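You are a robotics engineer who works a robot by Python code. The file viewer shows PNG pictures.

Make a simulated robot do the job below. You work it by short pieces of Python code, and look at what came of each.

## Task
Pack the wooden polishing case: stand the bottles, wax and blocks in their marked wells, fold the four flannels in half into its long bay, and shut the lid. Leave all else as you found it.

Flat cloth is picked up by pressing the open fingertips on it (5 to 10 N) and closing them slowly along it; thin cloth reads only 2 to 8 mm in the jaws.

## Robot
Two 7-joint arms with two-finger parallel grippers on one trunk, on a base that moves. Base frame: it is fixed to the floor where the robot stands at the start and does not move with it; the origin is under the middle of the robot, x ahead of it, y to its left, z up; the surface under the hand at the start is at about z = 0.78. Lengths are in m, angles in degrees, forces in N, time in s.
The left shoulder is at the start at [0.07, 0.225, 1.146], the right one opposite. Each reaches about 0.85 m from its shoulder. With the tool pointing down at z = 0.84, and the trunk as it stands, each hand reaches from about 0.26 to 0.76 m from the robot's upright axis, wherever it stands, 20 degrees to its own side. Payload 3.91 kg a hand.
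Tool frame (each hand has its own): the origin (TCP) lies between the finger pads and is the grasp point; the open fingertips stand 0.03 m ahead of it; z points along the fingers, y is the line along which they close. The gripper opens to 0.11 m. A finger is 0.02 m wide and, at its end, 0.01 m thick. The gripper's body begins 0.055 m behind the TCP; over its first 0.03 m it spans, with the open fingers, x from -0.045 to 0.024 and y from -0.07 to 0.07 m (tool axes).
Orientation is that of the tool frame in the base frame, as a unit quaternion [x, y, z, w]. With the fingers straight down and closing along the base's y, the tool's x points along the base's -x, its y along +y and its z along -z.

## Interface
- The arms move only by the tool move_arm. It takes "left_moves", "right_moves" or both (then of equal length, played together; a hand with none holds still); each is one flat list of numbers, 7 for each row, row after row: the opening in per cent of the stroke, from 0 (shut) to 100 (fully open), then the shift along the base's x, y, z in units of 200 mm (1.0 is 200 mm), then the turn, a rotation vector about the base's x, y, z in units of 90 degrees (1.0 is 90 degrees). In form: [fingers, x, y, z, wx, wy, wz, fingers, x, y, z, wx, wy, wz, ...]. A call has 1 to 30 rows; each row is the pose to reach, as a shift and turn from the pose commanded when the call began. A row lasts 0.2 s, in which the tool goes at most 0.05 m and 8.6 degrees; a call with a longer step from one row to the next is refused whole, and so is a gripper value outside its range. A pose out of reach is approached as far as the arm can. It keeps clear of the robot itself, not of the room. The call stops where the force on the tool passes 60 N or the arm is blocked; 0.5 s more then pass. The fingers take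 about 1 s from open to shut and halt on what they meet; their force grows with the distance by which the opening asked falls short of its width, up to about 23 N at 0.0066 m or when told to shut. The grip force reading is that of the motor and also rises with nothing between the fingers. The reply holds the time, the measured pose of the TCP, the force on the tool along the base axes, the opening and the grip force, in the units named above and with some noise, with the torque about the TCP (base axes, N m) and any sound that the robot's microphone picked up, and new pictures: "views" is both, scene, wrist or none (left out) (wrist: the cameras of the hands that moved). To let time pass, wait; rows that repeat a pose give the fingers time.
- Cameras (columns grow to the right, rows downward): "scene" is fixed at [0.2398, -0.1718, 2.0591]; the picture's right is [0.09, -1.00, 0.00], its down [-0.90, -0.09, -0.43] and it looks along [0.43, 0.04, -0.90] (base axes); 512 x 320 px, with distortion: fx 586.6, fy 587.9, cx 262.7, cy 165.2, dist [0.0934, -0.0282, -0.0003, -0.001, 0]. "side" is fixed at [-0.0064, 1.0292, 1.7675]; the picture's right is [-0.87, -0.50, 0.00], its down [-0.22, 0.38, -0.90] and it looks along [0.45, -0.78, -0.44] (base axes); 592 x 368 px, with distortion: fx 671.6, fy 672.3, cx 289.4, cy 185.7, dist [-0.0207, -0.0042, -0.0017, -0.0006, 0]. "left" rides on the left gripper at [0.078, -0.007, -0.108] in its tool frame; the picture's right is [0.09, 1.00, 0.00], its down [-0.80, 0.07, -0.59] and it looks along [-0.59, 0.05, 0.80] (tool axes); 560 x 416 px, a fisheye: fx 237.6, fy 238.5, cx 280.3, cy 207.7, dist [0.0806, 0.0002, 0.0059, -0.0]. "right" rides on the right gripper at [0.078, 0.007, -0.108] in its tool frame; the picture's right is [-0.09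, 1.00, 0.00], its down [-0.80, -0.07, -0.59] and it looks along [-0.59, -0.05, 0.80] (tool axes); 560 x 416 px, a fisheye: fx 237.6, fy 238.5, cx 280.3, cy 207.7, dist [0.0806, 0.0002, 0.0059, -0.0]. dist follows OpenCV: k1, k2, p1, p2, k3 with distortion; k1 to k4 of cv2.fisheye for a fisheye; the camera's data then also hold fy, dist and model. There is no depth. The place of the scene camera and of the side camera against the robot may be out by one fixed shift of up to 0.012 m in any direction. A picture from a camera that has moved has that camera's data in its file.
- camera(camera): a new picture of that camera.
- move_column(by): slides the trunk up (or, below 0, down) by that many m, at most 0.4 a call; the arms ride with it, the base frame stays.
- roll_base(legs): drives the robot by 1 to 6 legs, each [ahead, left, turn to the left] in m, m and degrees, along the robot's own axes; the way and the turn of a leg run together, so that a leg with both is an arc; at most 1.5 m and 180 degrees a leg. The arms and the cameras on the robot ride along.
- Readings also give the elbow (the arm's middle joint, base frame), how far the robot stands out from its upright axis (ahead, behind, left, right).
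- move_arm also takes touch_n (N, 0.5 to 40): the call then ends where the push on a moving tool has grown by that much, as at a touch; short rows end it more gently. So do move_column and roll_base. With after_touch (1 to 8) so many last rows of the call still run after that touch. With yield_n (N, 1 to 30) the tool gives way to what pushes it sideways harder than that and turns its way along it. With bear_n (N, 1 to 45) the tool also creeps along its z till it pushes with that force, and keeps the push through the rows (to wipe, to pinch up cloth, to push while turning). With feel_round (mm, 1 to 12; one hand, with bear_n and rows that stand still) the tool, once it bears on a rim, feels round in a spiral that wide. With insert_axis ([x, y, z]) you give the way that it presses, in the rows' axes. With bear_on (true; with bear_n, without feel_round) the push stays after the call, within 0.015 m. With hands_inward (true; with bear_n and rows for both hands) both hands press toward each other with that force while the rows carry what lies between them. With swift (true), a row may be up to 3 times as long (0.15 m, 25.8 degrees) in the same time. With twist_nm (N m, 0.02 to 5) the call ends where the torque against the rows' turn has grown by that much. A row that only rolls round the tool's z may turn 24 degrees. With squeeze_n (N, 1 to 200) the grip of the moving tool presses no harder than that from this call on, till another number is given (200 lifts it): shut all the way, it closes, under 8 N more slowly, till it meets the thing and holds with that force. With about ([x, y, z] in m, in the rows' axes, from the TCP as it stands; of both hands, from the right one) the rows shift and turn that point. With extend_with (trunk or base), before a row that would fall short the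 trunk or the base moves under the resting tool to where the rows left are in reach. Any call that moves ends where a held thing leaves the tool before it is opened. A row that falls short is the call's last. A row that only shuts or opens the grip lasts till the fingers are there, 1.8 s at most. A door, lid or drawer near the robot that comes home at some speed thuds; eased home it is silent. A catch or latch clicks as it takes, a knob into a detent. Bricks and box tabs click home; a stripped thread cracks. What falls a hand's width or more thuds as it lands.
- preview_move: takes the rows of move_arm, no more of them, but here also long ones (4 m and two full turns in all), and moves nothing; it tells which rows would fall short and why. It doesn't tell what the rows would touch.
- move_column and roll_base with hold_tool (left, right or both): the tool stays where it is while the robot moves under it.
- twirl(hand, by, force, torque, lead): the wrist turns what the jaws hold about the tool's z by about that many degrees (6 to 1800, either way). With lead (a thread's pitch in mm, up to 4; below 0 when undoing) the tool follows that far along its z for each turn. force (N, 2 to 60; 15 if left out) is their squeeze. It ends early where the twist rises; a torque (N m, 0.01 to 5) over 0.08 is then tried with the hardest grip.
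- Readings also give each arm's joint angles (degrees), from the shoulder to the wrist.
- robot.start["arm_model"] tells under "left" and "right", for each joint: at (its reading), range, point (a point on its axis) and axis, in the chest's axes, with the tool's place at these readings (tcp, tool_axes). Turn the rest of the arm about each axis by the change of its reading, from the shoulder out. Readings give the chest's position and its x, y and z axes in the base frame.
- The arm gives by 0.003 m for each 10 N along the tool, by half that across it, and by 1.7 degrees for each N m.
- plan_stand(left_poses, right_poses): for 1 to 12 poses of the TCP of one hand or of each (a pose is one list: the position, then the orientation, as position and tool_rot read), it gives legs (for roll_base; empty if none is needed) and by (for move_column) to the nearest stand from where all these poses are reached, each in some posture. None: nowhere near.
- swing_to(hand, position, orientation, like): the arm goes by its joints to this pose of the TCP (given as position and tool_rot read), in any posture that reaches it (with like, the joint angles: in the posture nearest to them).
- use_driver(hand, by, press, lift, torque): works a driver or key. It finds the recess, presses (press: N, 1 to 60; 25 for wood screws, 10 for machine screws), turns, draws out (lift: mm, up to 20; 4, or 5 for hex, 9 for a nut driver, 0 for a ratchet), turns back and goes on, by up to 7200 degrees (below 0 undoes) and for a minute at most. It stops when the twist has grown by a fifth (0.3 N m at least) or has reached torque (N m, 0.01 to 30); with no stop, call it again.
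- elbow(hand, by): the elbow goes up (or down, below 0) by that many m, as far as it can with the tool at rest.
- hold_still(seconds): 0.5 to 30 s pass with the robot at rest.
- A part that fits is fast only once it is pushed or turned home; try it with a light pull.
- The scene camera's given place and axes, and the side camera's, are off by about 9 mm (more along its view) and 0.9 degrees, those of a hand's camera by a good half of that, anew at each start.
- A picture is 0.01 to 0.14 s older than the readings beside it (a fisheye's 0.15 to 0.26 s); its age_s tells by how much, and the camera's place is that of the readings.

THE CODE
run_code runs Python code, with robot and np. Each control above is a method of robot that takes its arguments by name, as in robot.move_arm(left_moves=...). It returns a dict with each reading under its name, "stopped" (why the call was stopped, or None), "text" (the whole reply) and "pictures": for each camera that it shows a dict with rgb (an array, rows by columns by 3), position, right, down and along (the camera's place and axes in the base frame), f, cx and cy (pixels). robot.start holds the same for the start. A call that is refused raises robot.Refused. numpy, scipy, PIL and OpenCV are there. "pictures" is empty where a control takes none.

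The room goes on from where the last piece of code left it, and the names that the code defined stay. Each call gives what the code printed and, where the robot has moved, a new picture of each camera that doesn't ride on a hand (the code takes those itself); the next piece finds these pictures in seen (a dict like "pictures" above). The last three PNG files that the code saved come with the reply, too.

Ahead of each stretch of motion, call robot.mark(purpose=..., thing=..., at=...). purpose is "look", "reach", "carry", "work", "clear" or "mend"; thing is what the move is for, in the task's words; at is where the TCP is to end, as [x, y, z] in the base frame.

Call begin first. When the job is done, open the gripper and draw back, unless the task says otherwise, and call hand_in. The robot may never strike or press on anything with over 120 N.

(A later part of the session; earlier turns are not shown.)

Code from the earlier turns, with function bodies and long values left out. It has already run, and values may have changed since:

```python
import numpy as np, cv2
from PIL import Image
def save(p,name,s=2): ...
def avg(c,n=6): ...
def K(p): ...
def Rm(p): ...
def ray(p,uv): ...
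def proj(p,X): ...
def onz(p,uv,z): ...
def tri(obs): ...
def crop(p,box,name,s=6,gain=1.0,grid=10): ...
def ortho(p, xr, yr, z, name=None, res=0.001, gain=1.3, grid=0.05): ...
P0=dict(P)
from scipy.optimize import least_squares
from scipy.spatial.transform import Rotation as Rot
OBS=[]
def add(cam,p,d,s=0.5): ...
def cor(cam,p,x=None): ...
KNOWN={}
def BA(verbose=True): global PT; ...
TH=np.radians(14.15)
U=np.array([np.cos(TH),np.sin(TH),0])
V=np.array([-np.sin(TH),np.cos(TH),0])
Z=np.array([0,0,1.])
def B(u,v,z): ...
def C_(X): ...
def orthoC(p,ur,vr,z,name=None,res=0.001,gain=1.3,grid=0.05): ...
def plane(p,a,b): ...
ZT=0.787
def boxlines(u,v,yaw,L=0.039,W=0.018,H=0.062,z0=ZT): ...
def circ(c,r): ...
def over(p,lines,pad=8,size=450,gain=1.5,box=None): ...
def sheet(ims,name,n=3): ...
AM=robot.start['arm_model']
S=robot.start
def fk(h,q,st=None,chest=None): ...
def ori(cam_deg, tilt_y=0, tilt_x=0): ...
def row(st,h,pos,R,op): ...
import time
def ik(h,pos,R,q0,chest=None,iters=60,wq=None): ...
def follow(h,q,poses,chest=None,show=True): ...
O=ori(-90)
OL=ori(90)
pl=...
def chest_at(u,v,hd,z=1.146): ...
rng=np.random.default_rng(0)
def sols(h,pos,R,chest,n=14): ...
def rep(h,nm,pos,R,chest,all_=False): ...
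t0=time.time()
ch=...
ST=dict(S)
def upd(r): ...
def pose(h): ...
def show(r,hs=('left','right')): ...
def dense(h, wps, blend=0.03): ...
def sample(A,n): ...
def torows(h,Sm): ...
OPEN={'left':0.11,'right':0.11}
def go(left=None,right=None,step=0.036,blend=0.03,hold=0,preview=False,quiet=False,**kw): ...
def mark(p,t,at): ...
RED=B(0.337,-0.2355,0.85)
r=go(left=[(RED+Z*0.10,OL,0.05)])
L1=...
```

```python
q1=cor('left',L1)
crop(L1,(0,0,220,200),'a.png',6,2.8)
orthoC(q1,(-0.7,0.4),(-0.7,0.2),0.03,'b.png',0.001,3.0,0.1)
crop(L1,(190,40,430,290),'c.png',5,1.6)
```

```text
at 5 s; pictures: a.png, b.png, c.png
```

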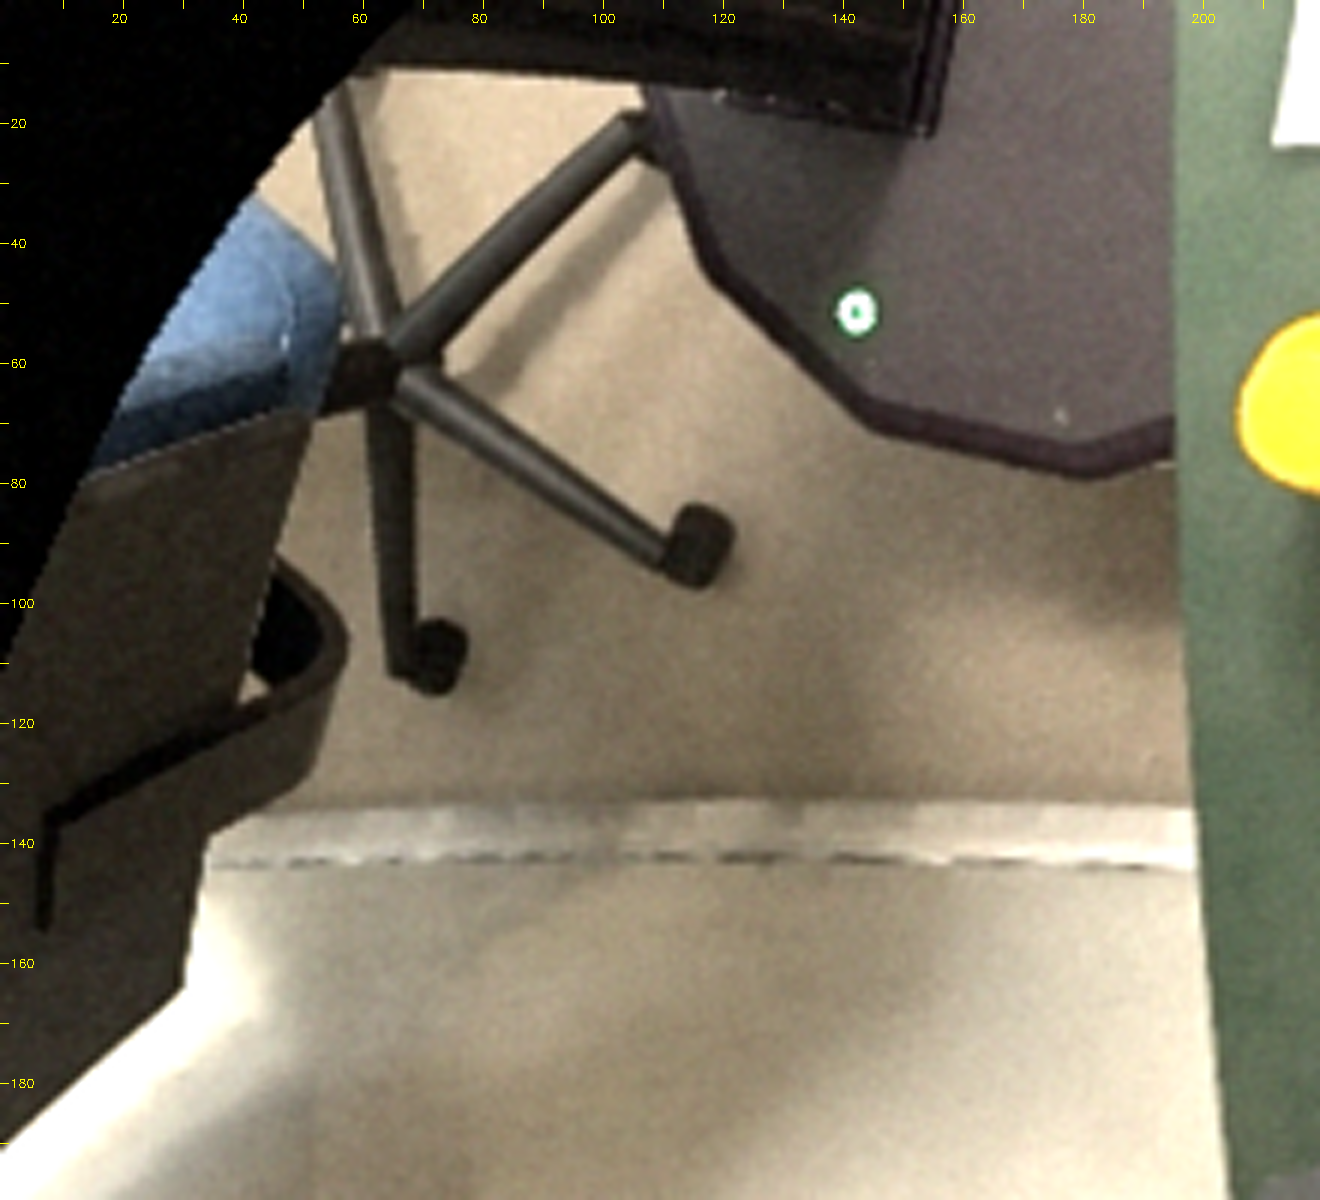

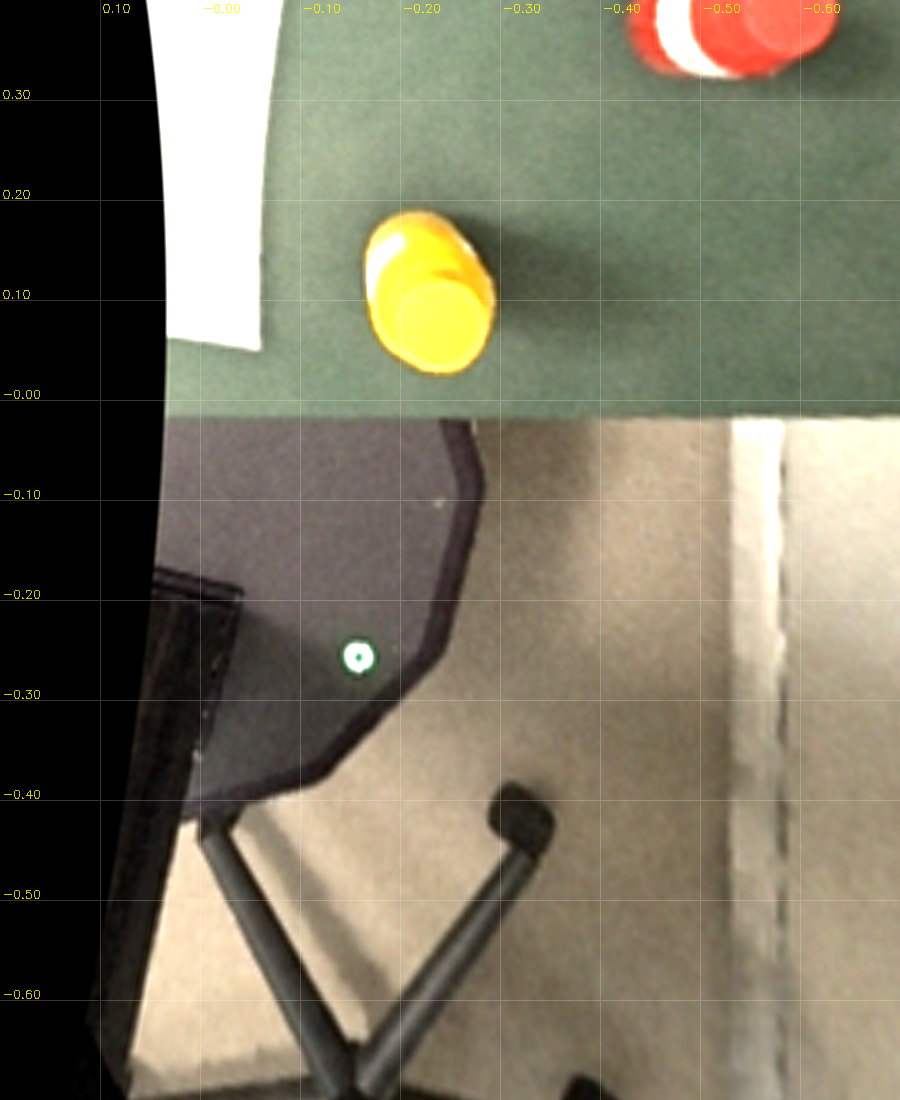

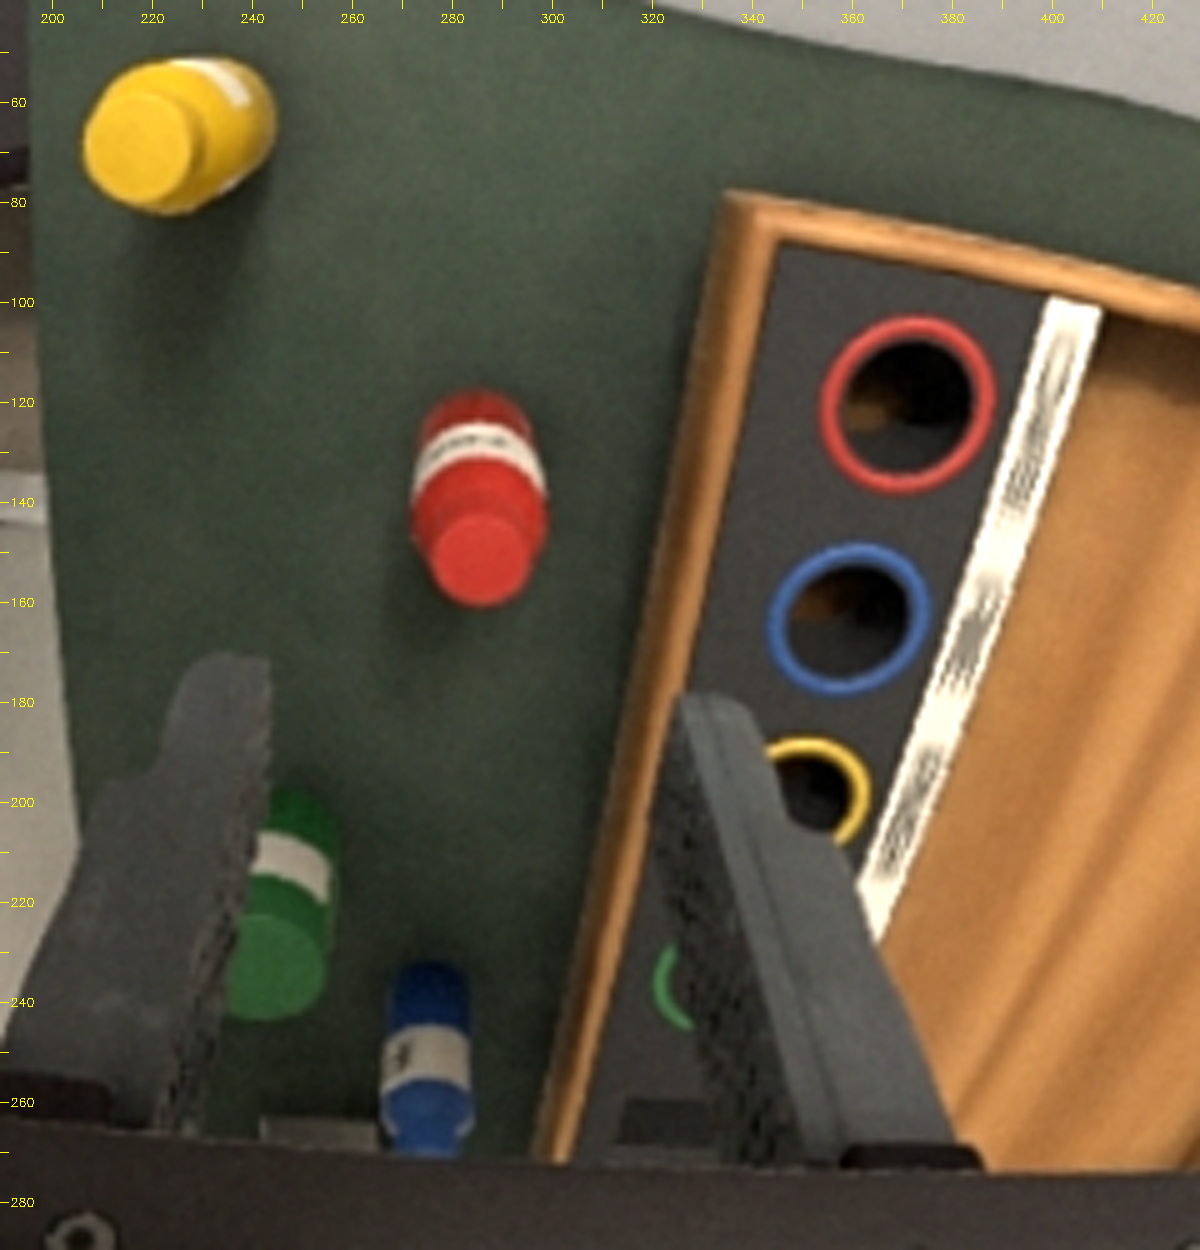

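```python
from scipy.ndimage import map_coordinates
def ringfit(p,X,r,guess_w=0.005):
    # centre of a bright ring on the dark foam, by radial profiles
    X=np.array(X,float); g=p['rgb'].astype(float).max(2)-0.5*p['rgb'].astype(float).min(2)
    for it in range(3):
        pts=[];wt=[]
        for a in np.linspace(0,2*np.pi,48,endpoint=False):
            rr=np.linspace(r-0.005,r+0.005,41); d=np.array([np.cos(a),np.sin(a),0]); uv=proj(p,X+rr[:,None]*d)
            f=map_coordinates(g,[uv[:,1],uv[:,0]],order=1); b=max(f[0],f[-1]); w=np.clip(f-(b+f.max())/2,0,None)
            if w.sum()>0 and f.max()-b>12: pts.append(X+d*(w@rr)/w.sum())
        pts=np.array(pts)[:,:2]
        s=least_squares(lambda c:np.linalg.norm(pts-c[:2],axis=1)-c[2],[X[0],X[1],r],loss='soft_l1',f_scale=0.0003); X[:2]=s.x[:2]
    return X,s.x[2],len(pts)
for n in('wr','wb'):
    X,rr,k=ringfit(q1,PT[n],0.0172); print(n,C_(X).round(4),round(rr,4),k,proj(q1,X))
    add('left',L1,{n:proj(q1,X)[0]},0.3)
add('left',L1,dict(red=(285.5,151.2),yellow=(217.2,69.3),green=(244.5,232.8),gFR=(440.3,66.3),tNR=(460.3,67.0)),0.6)
add('side',P0['side'],dict(yellow=(427.7,336.7)))
BA()
q1=cor('left',L1)
for n in('red','yellow','blue','green','wr','wb','wy','wg','cNL','gFR'): print(n,C_(PT[n]).round(4))
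def bott(X,r=0.013,z0=ZT,H=0.072,hb=0.054,rc=0.009): return [circ([X[0],X[1],z0],r),circ([X[0],X[1],z0+hb],r),circ([X[0],X[1],z0+H],rc)]
sheet([over(q1,bott(PT[n])) for n in('red','yellow','blue')]+[over(cor('side',P0['side']),bott(PT[n])) for n in('red','yellow','blue')],'a.png')
```

```text
wr [ 0.4305 -0.2075  0.8234] 0.0173 48 [[371.27730597 120.7994357 ]]
wb [ 0.4303 -0.258   0.8234] 0.0173 48 [[359.44952849 163.76453562]]
scene [4.6 3.6 3. ] [-0.6   0.83 -1.18]
side [-0.2  4.9 10. ] [ 0.39 -0.03  0.17]
left [-0.3  0.1 -3.7] [-0.2  -0.13 -0.31]
right [-3.7  6.   3.3] [-0.6  -0.27  0.37]
bFL [ 0.6774 -0.0127  0.7919] []
bNL [ 0.4186 -0.0761  0.7942] []
blue [ 0.4338 -0.3152  0.8629] []
cFL [ 0.6772 -0.0112  0.827 ] []
cFR [ 0.76   -0.3395  0.8266] []
cNL [ 0.4183 -0.0771  0.8267] []
cNR [ 0.4994 -0.4048  0.8265] []
gFL [0.4696 0.2324 0.7919] []
gFR [ 0.526  -0.0099  0.7918] []
green [ 0.3761 -0.2743  0.847 ] [('le', [-2.6, 0.1])]
lBL [0.7922 0.017  1.0759] []
lBR [ 0.8736 -0.3101  1.0765] []
lRL [0.7426 0.0043 1.0875] []
lRR [ 0.8247 -0.3225  1.0892] []
pNR [0.4837 0.2683 0.7919] []
red [ 0.3884 -0.1494  0.8613] []
tFR [0.7977 0.0577 0.7919] []
tNL [0.4942 0.2457 0.7919] []
tNR [0.5503 0.0036 0.7919] []
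wb [ 0.476  -0.148   0.8265] []
wg [ 0.502  -0.2524  0.8265] []
wr [ 0.464  -0.0995  0.8264] []
wy [ 0.4883 -0.1963  0.8265] []
yFR [0.4594 0.2558 0.7919] []
yellow [ 0.3118 -0.0992  0.8609] []
red [ 0.3401 -0.2398  0.8613]
yellow [ 0.2781 -0.1725  0.8609]
blue [ 0.3436 -0.4117  0.8629]
green [ 0.2977 -0.3579  0.847 ]
wr [ 0.4256 -0.2099  0.8264]
wb [ 0.4254 -0.2599  0.8265]
wy [ 0.4255 -0.3097  0.8265]
wg [ 0.4251 -0.3675  0.8265]
cNL [ 0.3868 -0.177   0.8267]
gFR [ 0.5076 -0.1381  0.7918]
at 5 s; pictures: a.png
```

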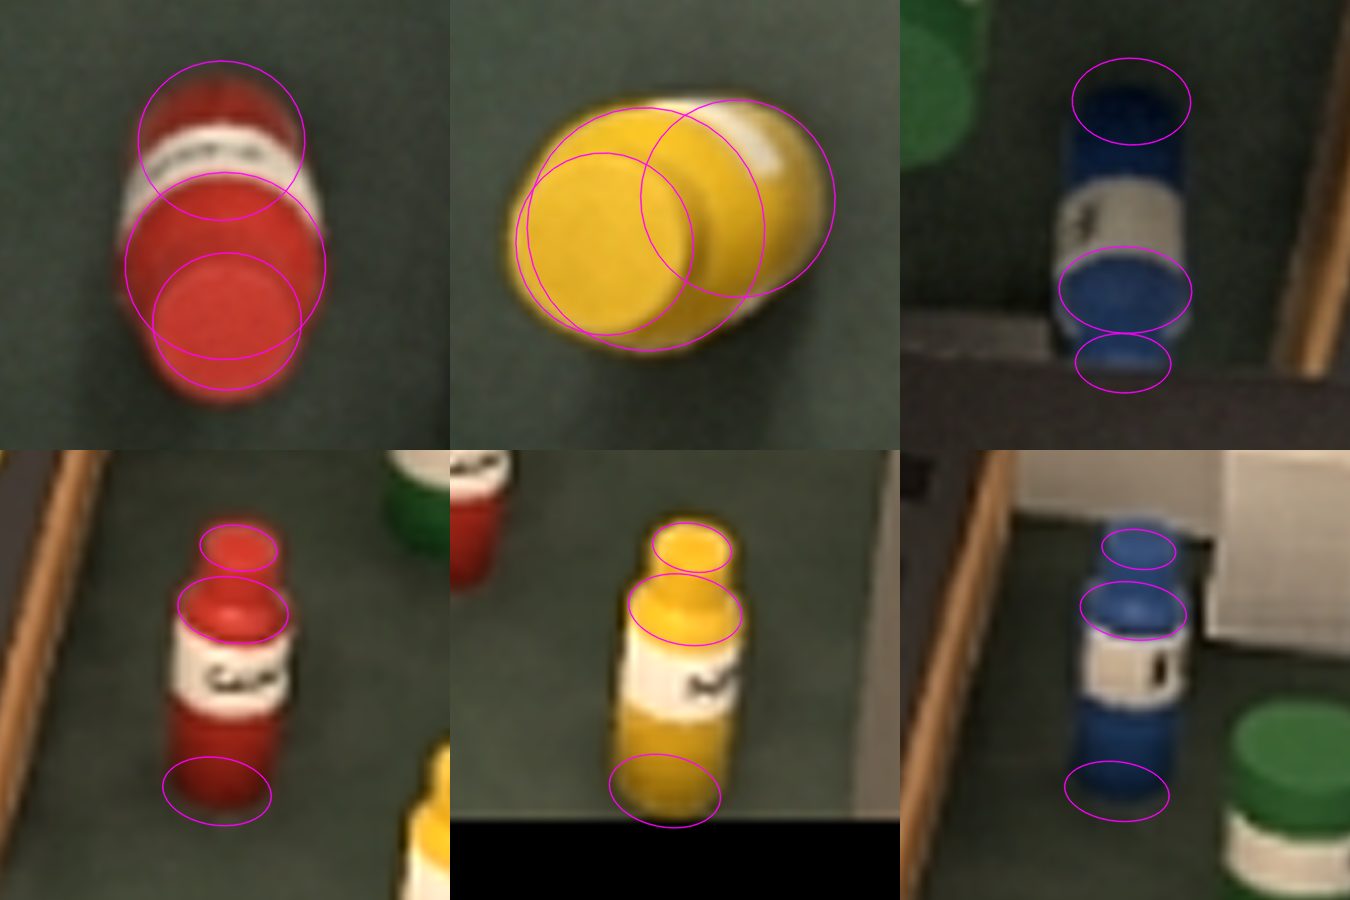

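```python
def toolpic(p,st,h):
    t=np.array(st[h+'_position']); R=Rot.from_quat(st[h+'_tool_rot']).as_matrix(); q=dict(p)
    q['position']=R.T@(p['position']-t)
    for k in('right','down','along'): q[k]=R.T@p[k]
    return q
def mount(h,p):
    q=dict(p); s=1 if h=='left' else -1
    c=np.array([0.078,-0.007*s,-0.108]); a=np.array(toolpic(p,ST,h)['along']); return q
TL0=toolpic(P0['left'],S,'left'); TL1=toolpic(L1,ST,'left'); TR0=toolpic(P0['right'],S,'right')
for t in(TL0,TL1,TR0): print([np.round(t[k],4).tolist() for k in('position','right','down','along')])
def fing(w,s,x=0.01): 
    y=s*w/2; return [np.array([[x,y,-0.03],[x,y,0.03],[-x,y,0.03],[-x,y,-0.03]]),np.array([[x,y,0.03],[x,y+s*0.01,0.03],[x,y+s*0.01,0.0]])]
sheet([over(cor(c,t),fing(w,s),size=480,gain=2.2) for s in(-1,1) for c,t,w in(('left',TL0,0.11),('left',TL1,0.05),('right',TR0,0.11))],'a.png')
```

```text
[[0.078, -0.007, -0.1084], [0.0883, 0.9961, 0.0001], [-0.8014, 0.0711, -0.5939], [-0.5916, 0.0523, 0.8046]]
[[0.078, -0.0069, -0.1083], [0.0867, 0.9963, 0.0008], [-0.8007, 0.0701, -0.5949], [-0.5928, 0.0508, 0.8038]]
[[0.0777, 0.0068, -0.1074], [-0.0889, 0.996, -0.0002], [-0.8009, -0.0716, -0.5944], [-0.5922, -0.0527, 0.8041]]
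at 5 s; pictures: a.png
```

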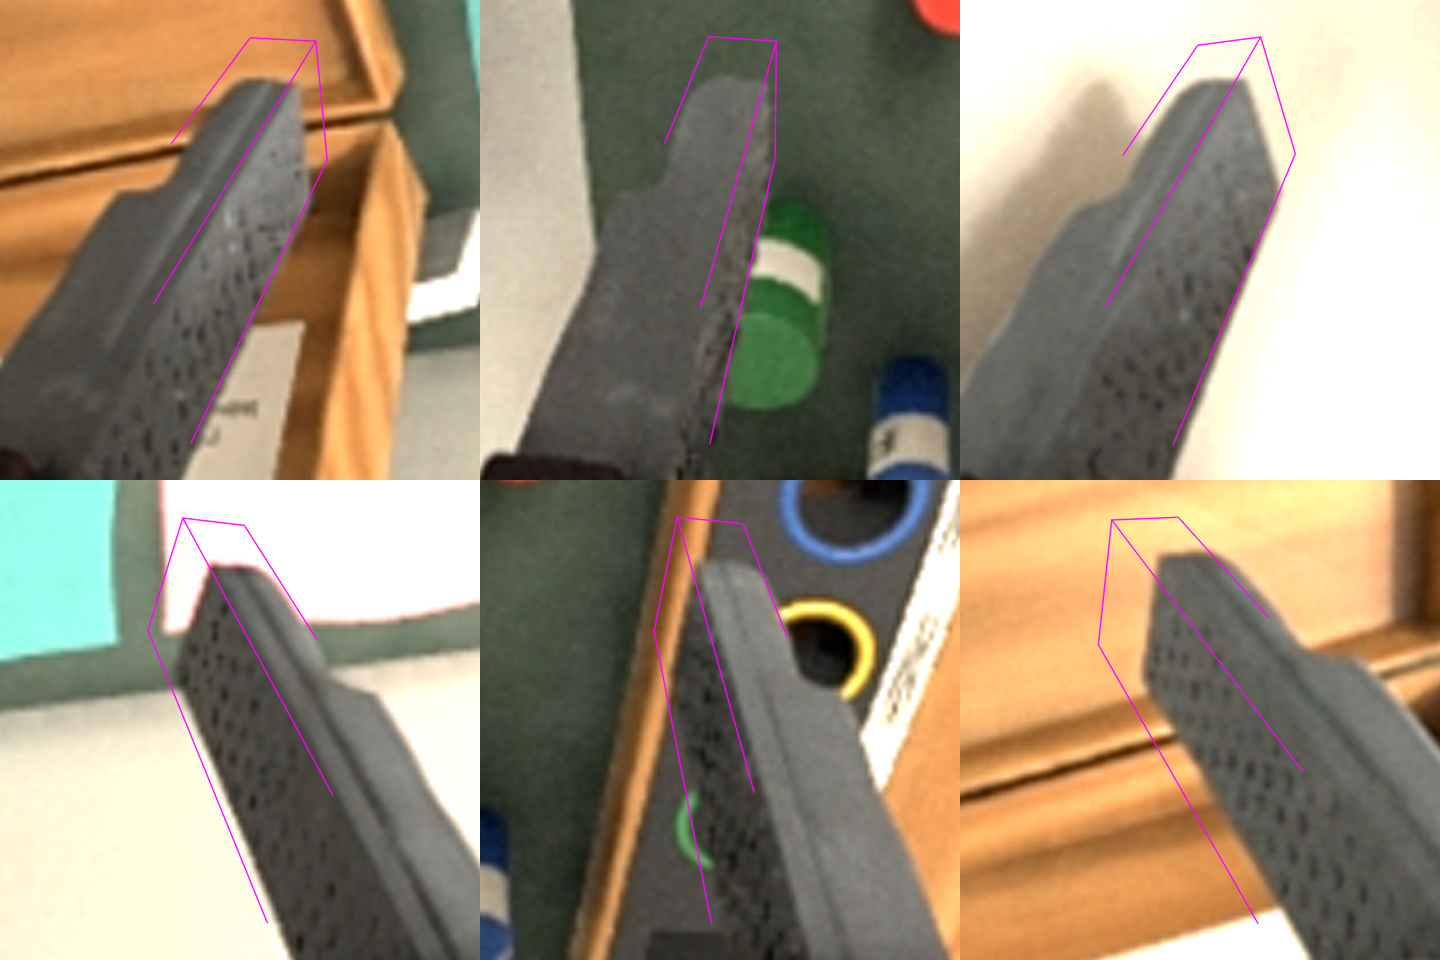

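```python
def tile(p,c,h=24,s=10,gain=2.0):
    x0,y0=int(c[0]-h),int(c[1]-h); crop(p,(x0,y0,x0+2*h,y0+2*h),'/tmp/_t.png',s,gain,5); im=np.array(Image.open('/tmp/_t.png')); return im
sheet([tile(P0['left'],(192,184)),tile(L1,(236,186)),tile(P0['right'],(198,186),gain=1.5),tile(P0['left'],(370,196)),tile(L1,(330,194)),tile(P0['right'],(386,170))],'a.png')
```

```text
at 5 s; pictures: _t.png, a.png
```

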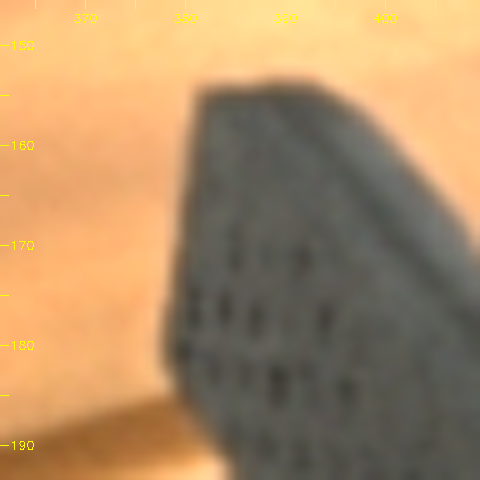

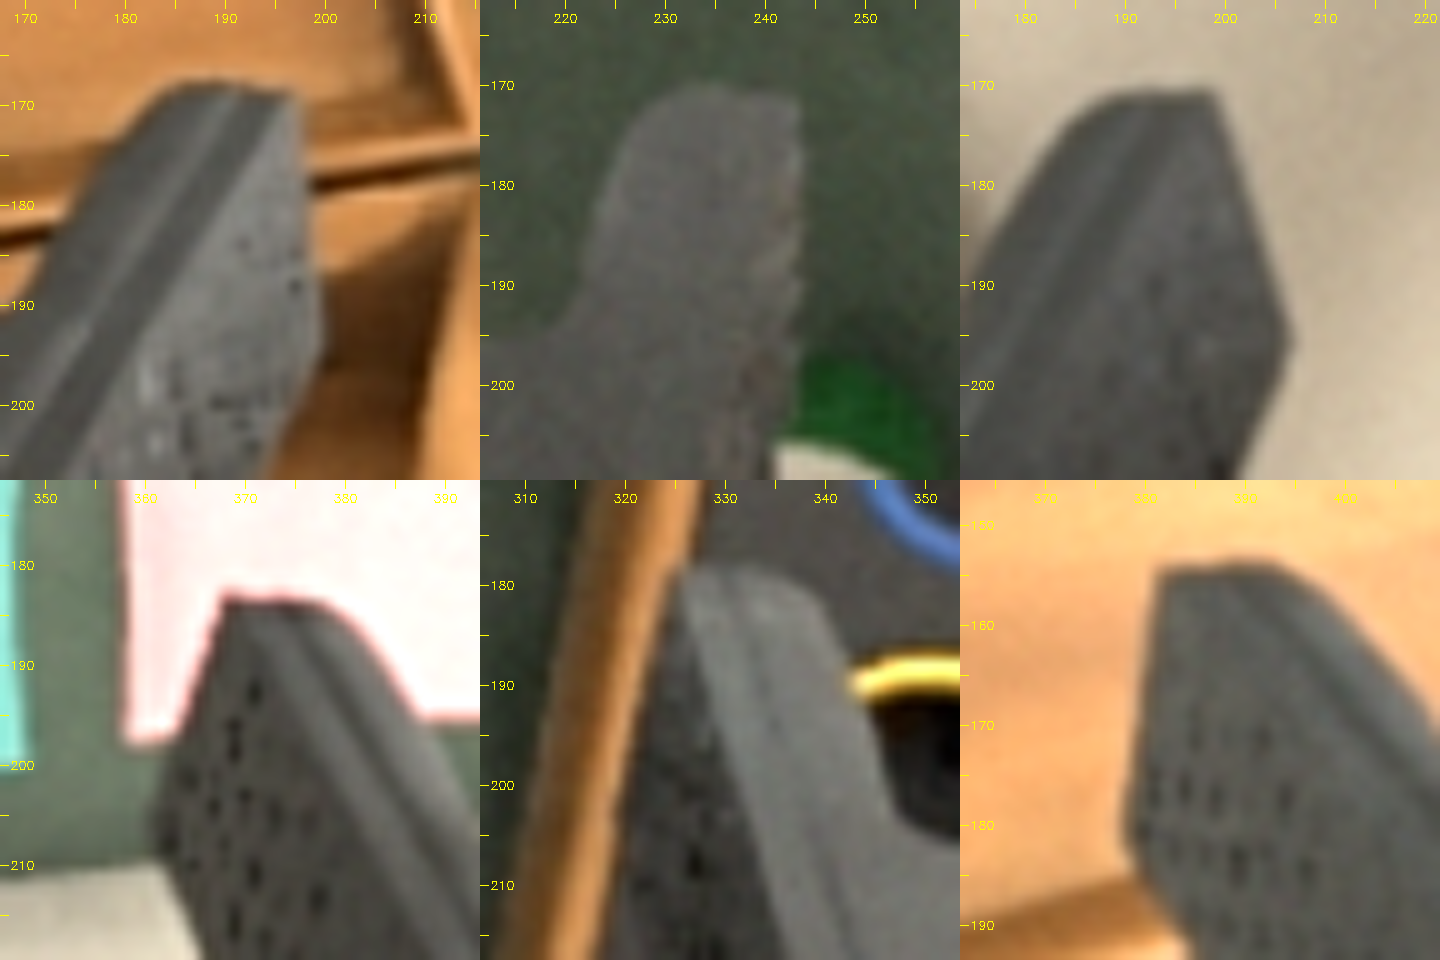

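```python
def addf(cam,t,w,d):
    for (sx,sy),uv in d.items():
        n='f%d%d_%d'%(sx,sy,w*1000); KNOWN[n]=(np.array([0.009*sx,sy*w/2,0.0295]),np.array([0.0007,0.0003,0.001])); add(cam,t,{n:uv},0.5)
addf('left',TL0,0.11,{(1,-1):(197.2,168.8),(-1,-1):(200,195),(1,1):(367.6,182.7),(-1,1):(360,208)})
addf('left',TL1,0.05,{(1,-1):(243.4,170.8),(1,1):(324.8,178.2)})
addf('right',TR0,0.11,{(1,-1):(199.2,170.4),(-1,-1):(206.8,196),(1,1):(381,154.1),(-1,1):(377.6,182)})
OBS[:]=[o for o in OBS if not(o[1] is L1 and o[2]=='green')]
BA()
for n in('red','yellow','blue','green','wr','wb','wy','wg','cNL','gFR'): print(n,C_(PT[n]).round(4))
```

```text
scene [ 5.1  6.  12.8] [-0.73  0.83 -1.13]
side [-0.8 10.6 14.3] [0.23 0.01 0.17]
left [-1.1 -6.4  5.2] [-0.12 -0.08 -0.25]
right [-6.   0.8 14.1] [-0.21 -0.08  0.51]
bFL [ 0.677  -0.013   0.7803] []
bNL [ 0.418  -0.0764  0.7828] []
blue [ 0.4333 -0.3159  0.851 ] []
cFL [ 0.6768 -0.0116  0.8153] []
cFR [ 0.7589 -0.34    0.8147] [('si', [0.8, -0.3])]
cNL [ 0.4177 -0.0772  0.8153] []
cNR [ 0.4987 -0.4052  0.8148] []
f-1-1_110 [-0.0097 -0.0549  0.0288] []
f-11_110 [-0.0097  0.055   0.0284] []
f1-1_110 [ 0.009  -0.055   0.0296] []
f1-1_50 [ 0.0096 -0.0252  0.0298] []
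f11_110 [0.0093 0.0551 0.0296] []
f11_50 [0.0094 0.0253 0.0293] []
gFL [0.4691 0.2323 0.7808] []
gFR [ 0.5254 -0.0099  0.7808] []
green [ 0.3749 -0.275   0.8355] []
lBL [0.7921 0.0164 1.0648] []
lBR [ 0.8735 -0.3108  1.0647] []
lRL [0.7425 0.0037 1.0765] []
lRR [ 0.8245 -0.3232  1.0775] []
pNR [0.4832 0.2682 0.7808] []
red [ 0.3878 -0.1496  0.8499] []
tFR [0.7971 0.0574 0.7807] []
tNL [0.4938 0.2456 0.7808] []
tNR [0.5497 0.0035 0.7809] []
wb [ 0.4755 -0.1482  0.8151] []
wg [ 0.5014 -0.2529  0.8149] []
wr [ 0.4635 -0.0996  0.815 ] []
wy [ 0.4877 -0.1967  0.8149] []
yFR [0.4589 0.2557 0.7807] []
yellow [ 0.3112 -0.0993  0.85  ] []
red [ 0.3395 -0.2399  0.8499]
yellow [ 0.2775 -0.1723  0.85  ]
blue [ 0.343  -0.4122  0.851 ]
green [ 0.2963 -0.3583  0.8355]
wr [ 0.4251 -0.2099  0.815 ]
wb [ 0.4248 -0.26    0.8151]
wy [ 0.4248 -0.3099  0.8149]
wg [ 0.4244 -0.3678  0.8149]
cNL [ 0.3862 -0.177   0.8153]
gFR [ 0.507  -0.1381  0.7808]
at 5 s; pictures: none, as the robot has not moved
```

```python
ZT=0.7805
def grip(h,op,n=1,**kw):
    r=upd(robot.move_arm(**{h+'_moves':[op/0.11*100,0,0,0,0,0,0]*n},**kw)); OPEN[h]=op; return r
RED=B(0.3395,-0.2399,0.847)
mark('reach','red bottle',RED)
r=go(left=[(RED+Z*0.05,OL,0.046),(RED,OL,0.046)],step=0.025)
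L2=avg('left',3); ST2=dict(ST)
r=grip('left',0,squeeze_n=12); show(r,['left'])
L3=avg('left',3); ST3=dict(ST)
sheet([tile(L2,(284,190),60,5,1.6),tile(L3,(284,190),60,5,1.6)],'a.png',2)
```

```text
t 6.0 stopped: None base [-0.0009, 0.0007, 0.2] chest z 1.146
  left uvz [ 0.3389 -0.2396  0.8463] x [0.004 1.    0.002] z [ 0.003  0.002 -1.   ] op 0.047 grip 0.0 F [0.2, -0.4, -2.4] 
     q [109.0, -17.8, -115.5, 82.5, -61.0, 21.5, 115.7] elb [0.356 0.03  1.229]
   ["left joints allow a turn about the tool's z of: [20.0, -70.0]"]
t 7.7 stopped: None base [-0.0009, 0.0007, 0.2] chest z 1.1459
  left uvz [ 0.3393 -0.2392  0.8466] x [0.006 1.    0.003] z [ 0.     0.003 -1.   ] op 0.0252 grip 11.3 F [0.5, -0.1, -0.6] 
     q [108.9, -17.6, -115.4, 82.5, -61.0, 21.6, 115.5] elb [0.356 0.031 1.229]
   ["left joints allow a turn about the tool's z of: [20.0, -70.0]"]
at 8 s; pictures: scene, side, _t.png, a.png
```

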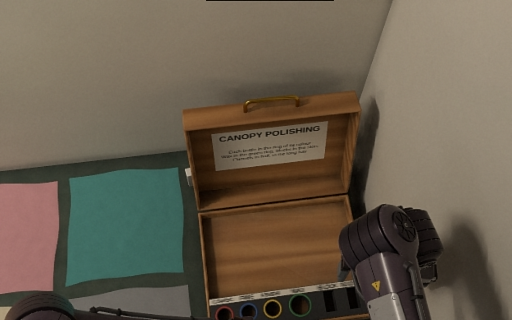

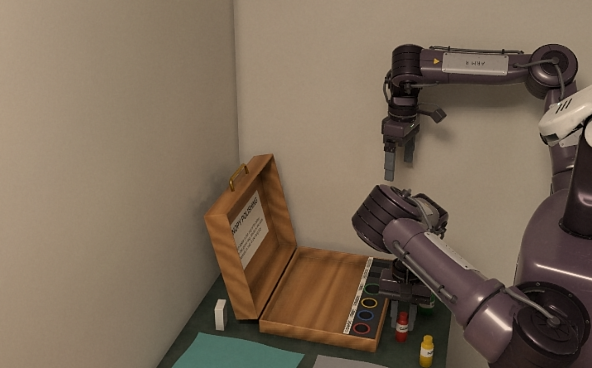

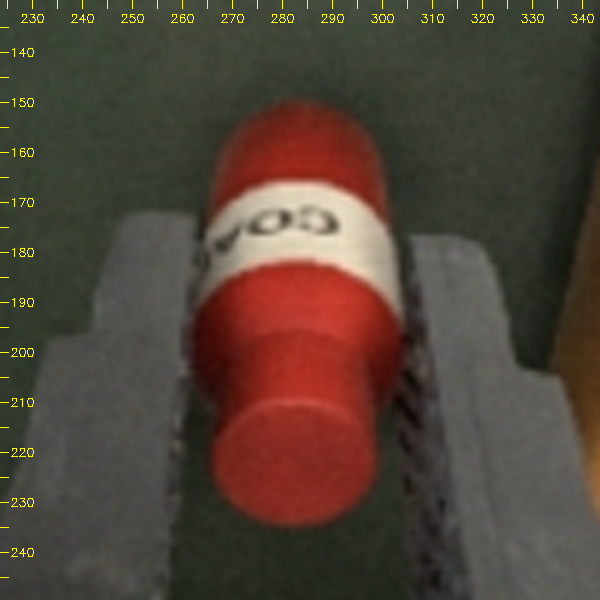

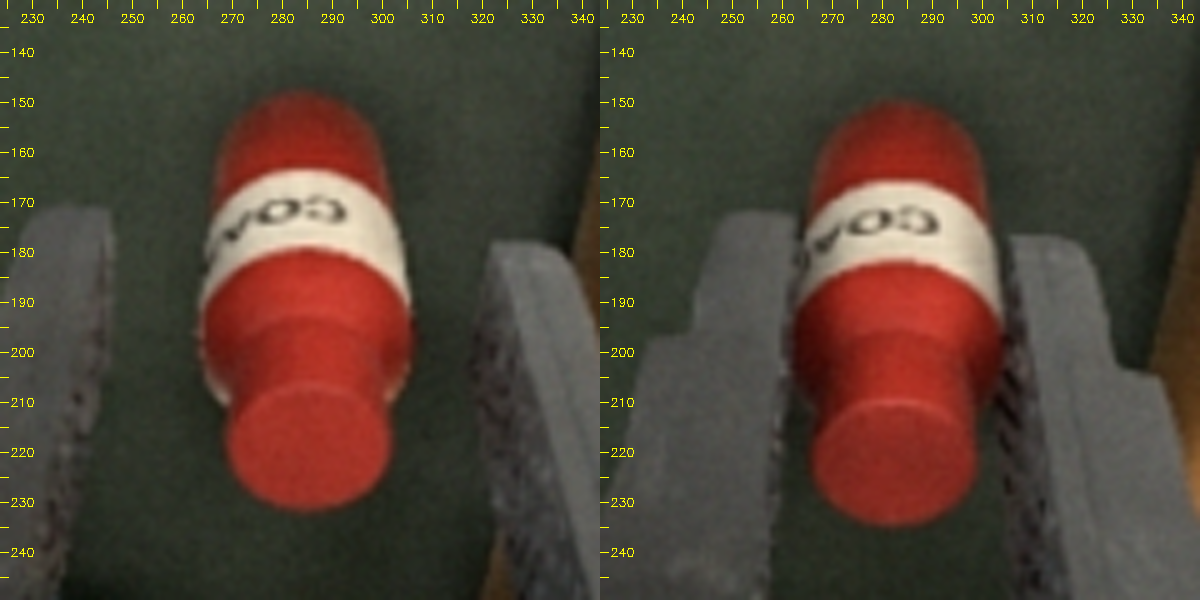

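```python
add('left',L2,dict(red=(285.2,218.6)),0.5)
q2=cor('left',L2)
for n in('wr','wb'):
    X,rr,k=ringfit(q2,PT[n],0.0172); print(n,C_(X).round(4),round(rr,4),k,proj(q2,X))
    if k>40: add('left',L2,{n:proj(q2,X)[0]},0.4)
BA(False)
for n in('red','yellow','blue','green','wr','wb','wy','wg','cNL','gFR'): print(n,C_(PT[n]).round(4))
q2=cor('left',L2);q3=cor('left',L3)
X3=onz(q3,[(282.3,221.9)],PT['red'][2])[0]; print('cap now',C_(X3).round(4),'tcp',C_(ST['left_position']).round(4))
H=PT['red'][2]-PT['gFR'][2]; print(H)
sheet([over(q2,bott(PT['red'],0.013,PT['gFR'][2],H,0.049),size=600),over(q3,bott(X3,0.013,PT['gFR'][2],H,0.049),size=600)],'a.png',2)
```

```text
wr [ 0.4237 -0.2099  0.815 ] 0.0167 48 [[416.6605567  158.29519248]]
wb [ 0.4235 -0.2587  0.8151] 0.0167 48 [[392.34501017 217.09584216]]
red [ 0.3399 -0.2407  0.8472]
yellow [ 0.2771 -0.1727  0.8479]
blue [ 0.3436 -0.4133  0.849 ]
green [ 0.2967 -0.3593  0.8334]
wr [ 0.426  -0.2109  0.8122]
wb [ 0.4258 -0.2611  0.8123]
wy [ 0.4258 -0.311   0.8124]
wg [ 0.4254 -0.3691  0.8124]
cNL [ 0.3869 -0.1778  0.8127]
gFR [ 0.5084 -0.1384  0.7781]
cap now [ 0.339  -0.2429  0.8472] tcp [ 0.3393 -0.2392  0.8466]
0.0691094621559819
at 8 s; pictures: a.png
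```

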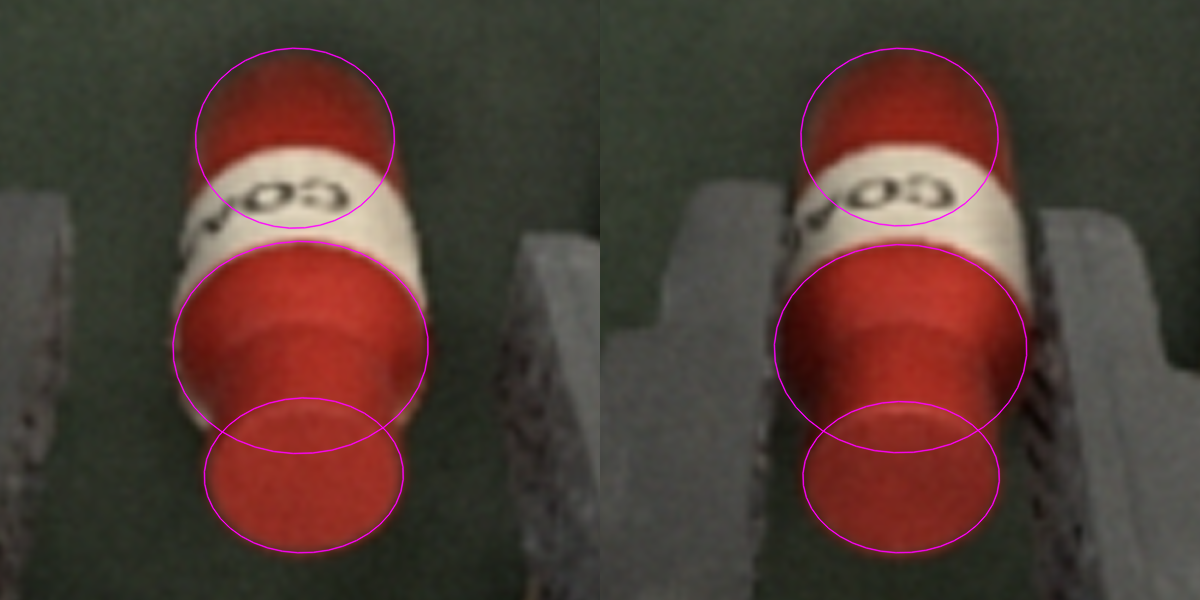

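```python
W=B(0.4257,-0.2074,0.853)
mark('carry','red bottle',W)
p,_=pose('left')
r=go(left=[(p+Z*0.058,OL,0),(W+Z*0.052,OL,0),(W+Z*0.036,OL,0)],step=0.025,blend=0.016)
L4=avg('left',4); q4=cor('left',L4)
t,R=pose('left'); Xb=t+V*(-0.0035)+U*0.0003
lines=bott(Xb,0.013,t[2]-0.0685,H,0.049)+[circ(PT['wr'],0.0145),circ(PT['wr'],0.0195),circ(PT['wb'],0.0145),circ(PT['wb'],0.0195)]
sheet([over(q4,lines[:5],size=700,pad=14),tile(L4,(284,170),50,7,1.6)],'a.png',2)
```

```text
t 9.6 stopped: None base [-0.0009, 0.0007, 0.2] chest z 1.1455
  left uvz [ 0.4259 -0.2075  0.8888] x [-0.002  1.    -0.   ] z [ 0.003 -0.    -1.   ] op 0.0251 grip 10.6 F [2.2, 1.0, -0.8] 
     q [113.4, -9.5, -117.9, 79.3, -62.4, 28.0, 104.4] elb [0.371 0.069 1.253]
   ["left joints allow a turn about the tool's z of: [90.0, -80.0]"]
at 10 s; pictures: scene, side, _t.png, a.png
```

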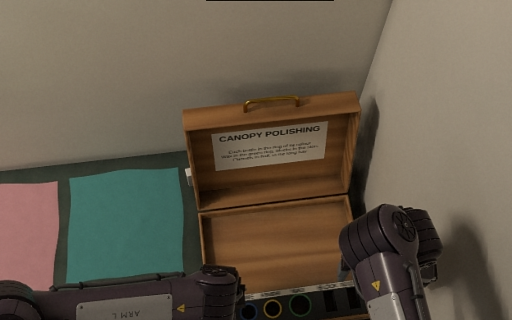

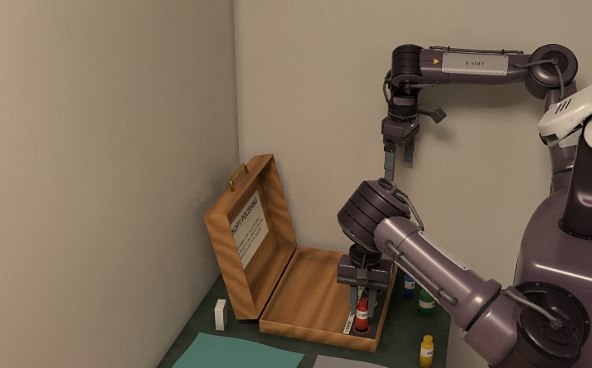

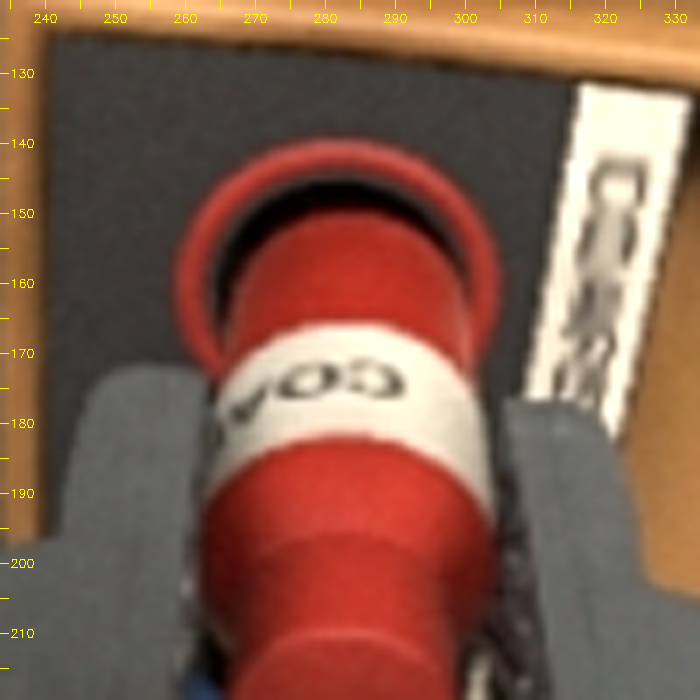

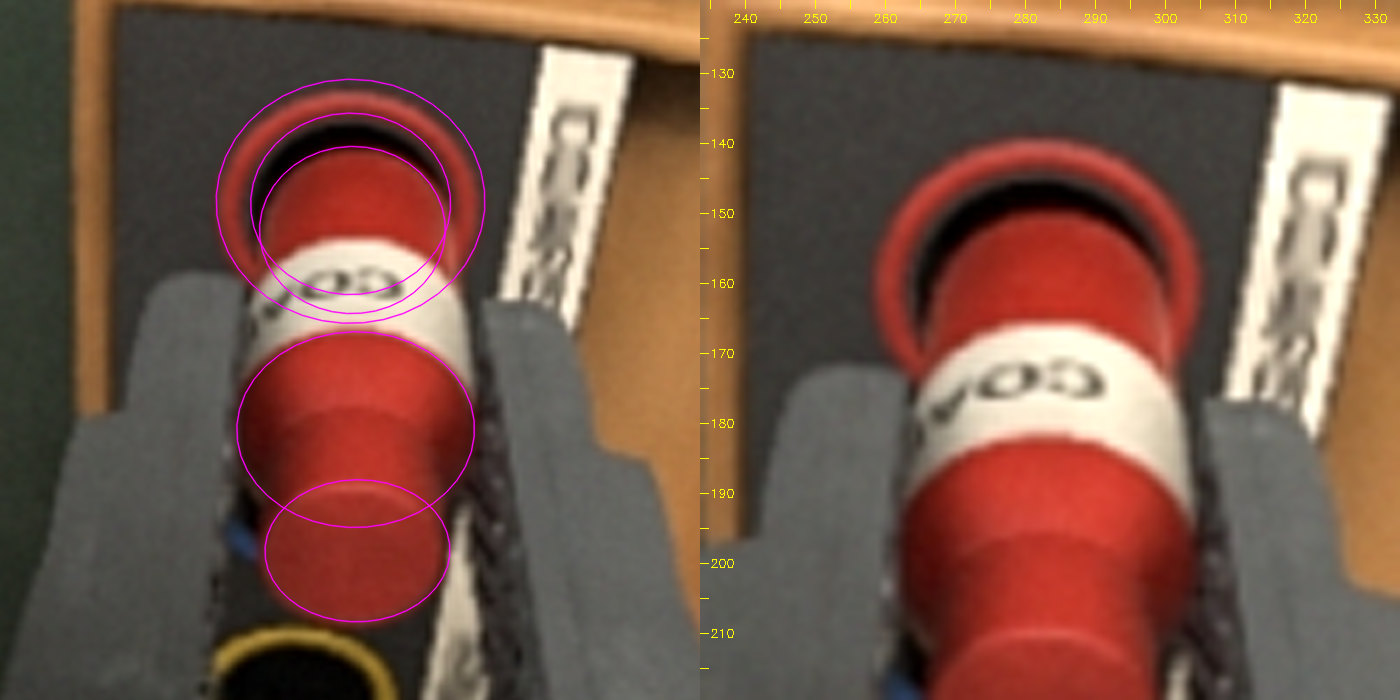

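```python
r=go(left=[(B(0.4255,-0.2079,0.848),OL,0)],step=0.006,touch_n=6)
L5=avg('left',2); crop(L5,(220,110,350,250),'a.png',5,1.6)
```

```text
t 11.9 stopped: stopped in row 7 (left hand): the force on the tool changed by as much as was asked; the commanded pose now lies on the row's line, as far along as the tool got base [-0.0009, 0.0007, 0.2] chest z 1.1454
  left uvz [ 0.4255 -0.2077  0.8539] x [-0.002  1.    -0.   ] z [ 0.003 -0.    -1.   ] op 0.0251 grip 11.2 F [0.8, 0.4, -1.3] 
     q [109.1, -10.5, -119.7, 77.9, -60.7, 24.6, 104.2] elb [0.376 0.063 1.232]
   ["left joints allow a turn about the tool's z of: [90.0, -80.0]", "stopped in row 7 (left hand): the force on the tool changed by as much as was asked; the commanded pose now lies on the row's line, as far along as the tool got"]
at 12 s; pictures: scene, side, a.png
```

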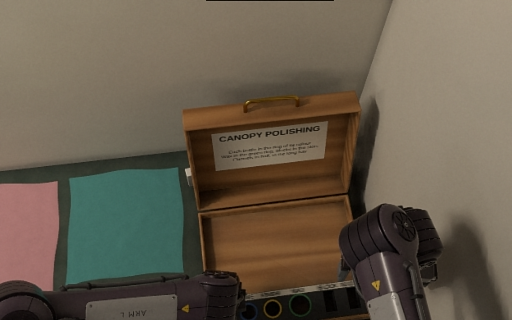

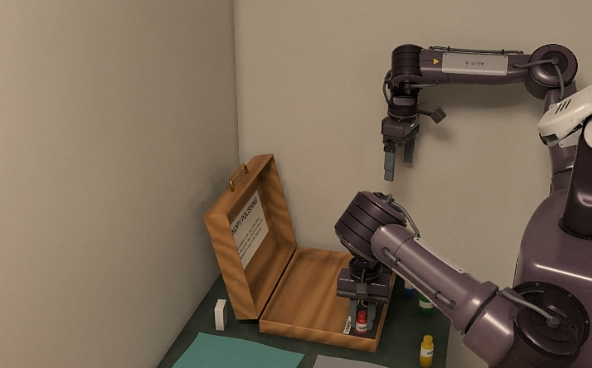

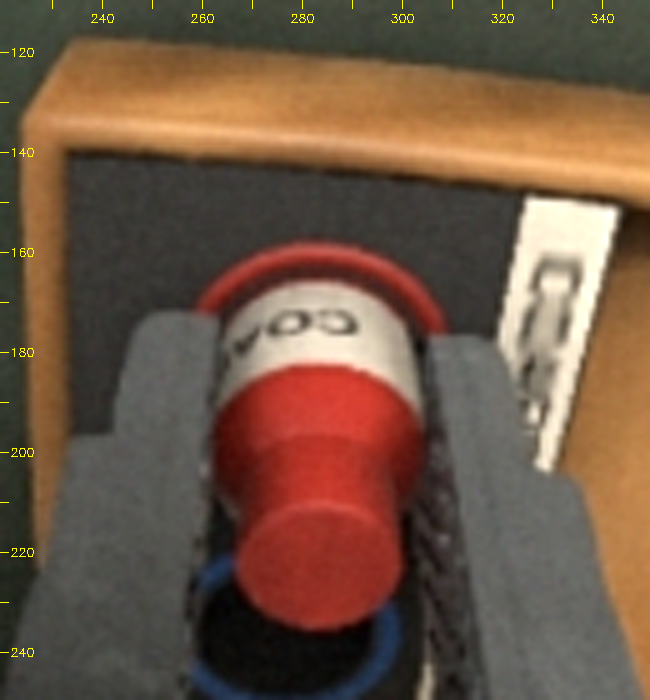

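```python
PARK=np.array([0.41,0.19,1.02])
mark('clear','red bottle',PARK)
r=grip('left',0.04)
p,_=pose('left')
r=go(left=[(p+Z*0.075,OL,0.04),(PARK,ori(90-14),0.045)])
L6=avg('left',4); save(L6,'a.png')
ch=chest_at(0.07,0.08,0)
YEL=np.array([*PT['yellow'][:2],0.845])
for s in sols('right',YEL+Z*0.13,O,ch): print(s[0].round(0),s[1].round(0),s[2].round(2))
```

```text
t 15.4 stopped: None base [-0.0009, 0.0007, 0.2] chest z 1.1465
  left uvz [0.4436 0.0853 1.0198] x [ 0.242  0.97  -0.006] z [-0.007 -0.004 -1.   ] op 0.043 grip 0.1 F [-0.4, -1.4, -1.4] 
     q [141.2, 43.6, -123.3, 120.0, -76.6, 33.0, 69.8] elb [0.318 0.353 1.318]
   ["left joints allow a turn about the tool's z of: [240.0, -100.0]"]
at 15 s; pictures: scene, side, a.png
```

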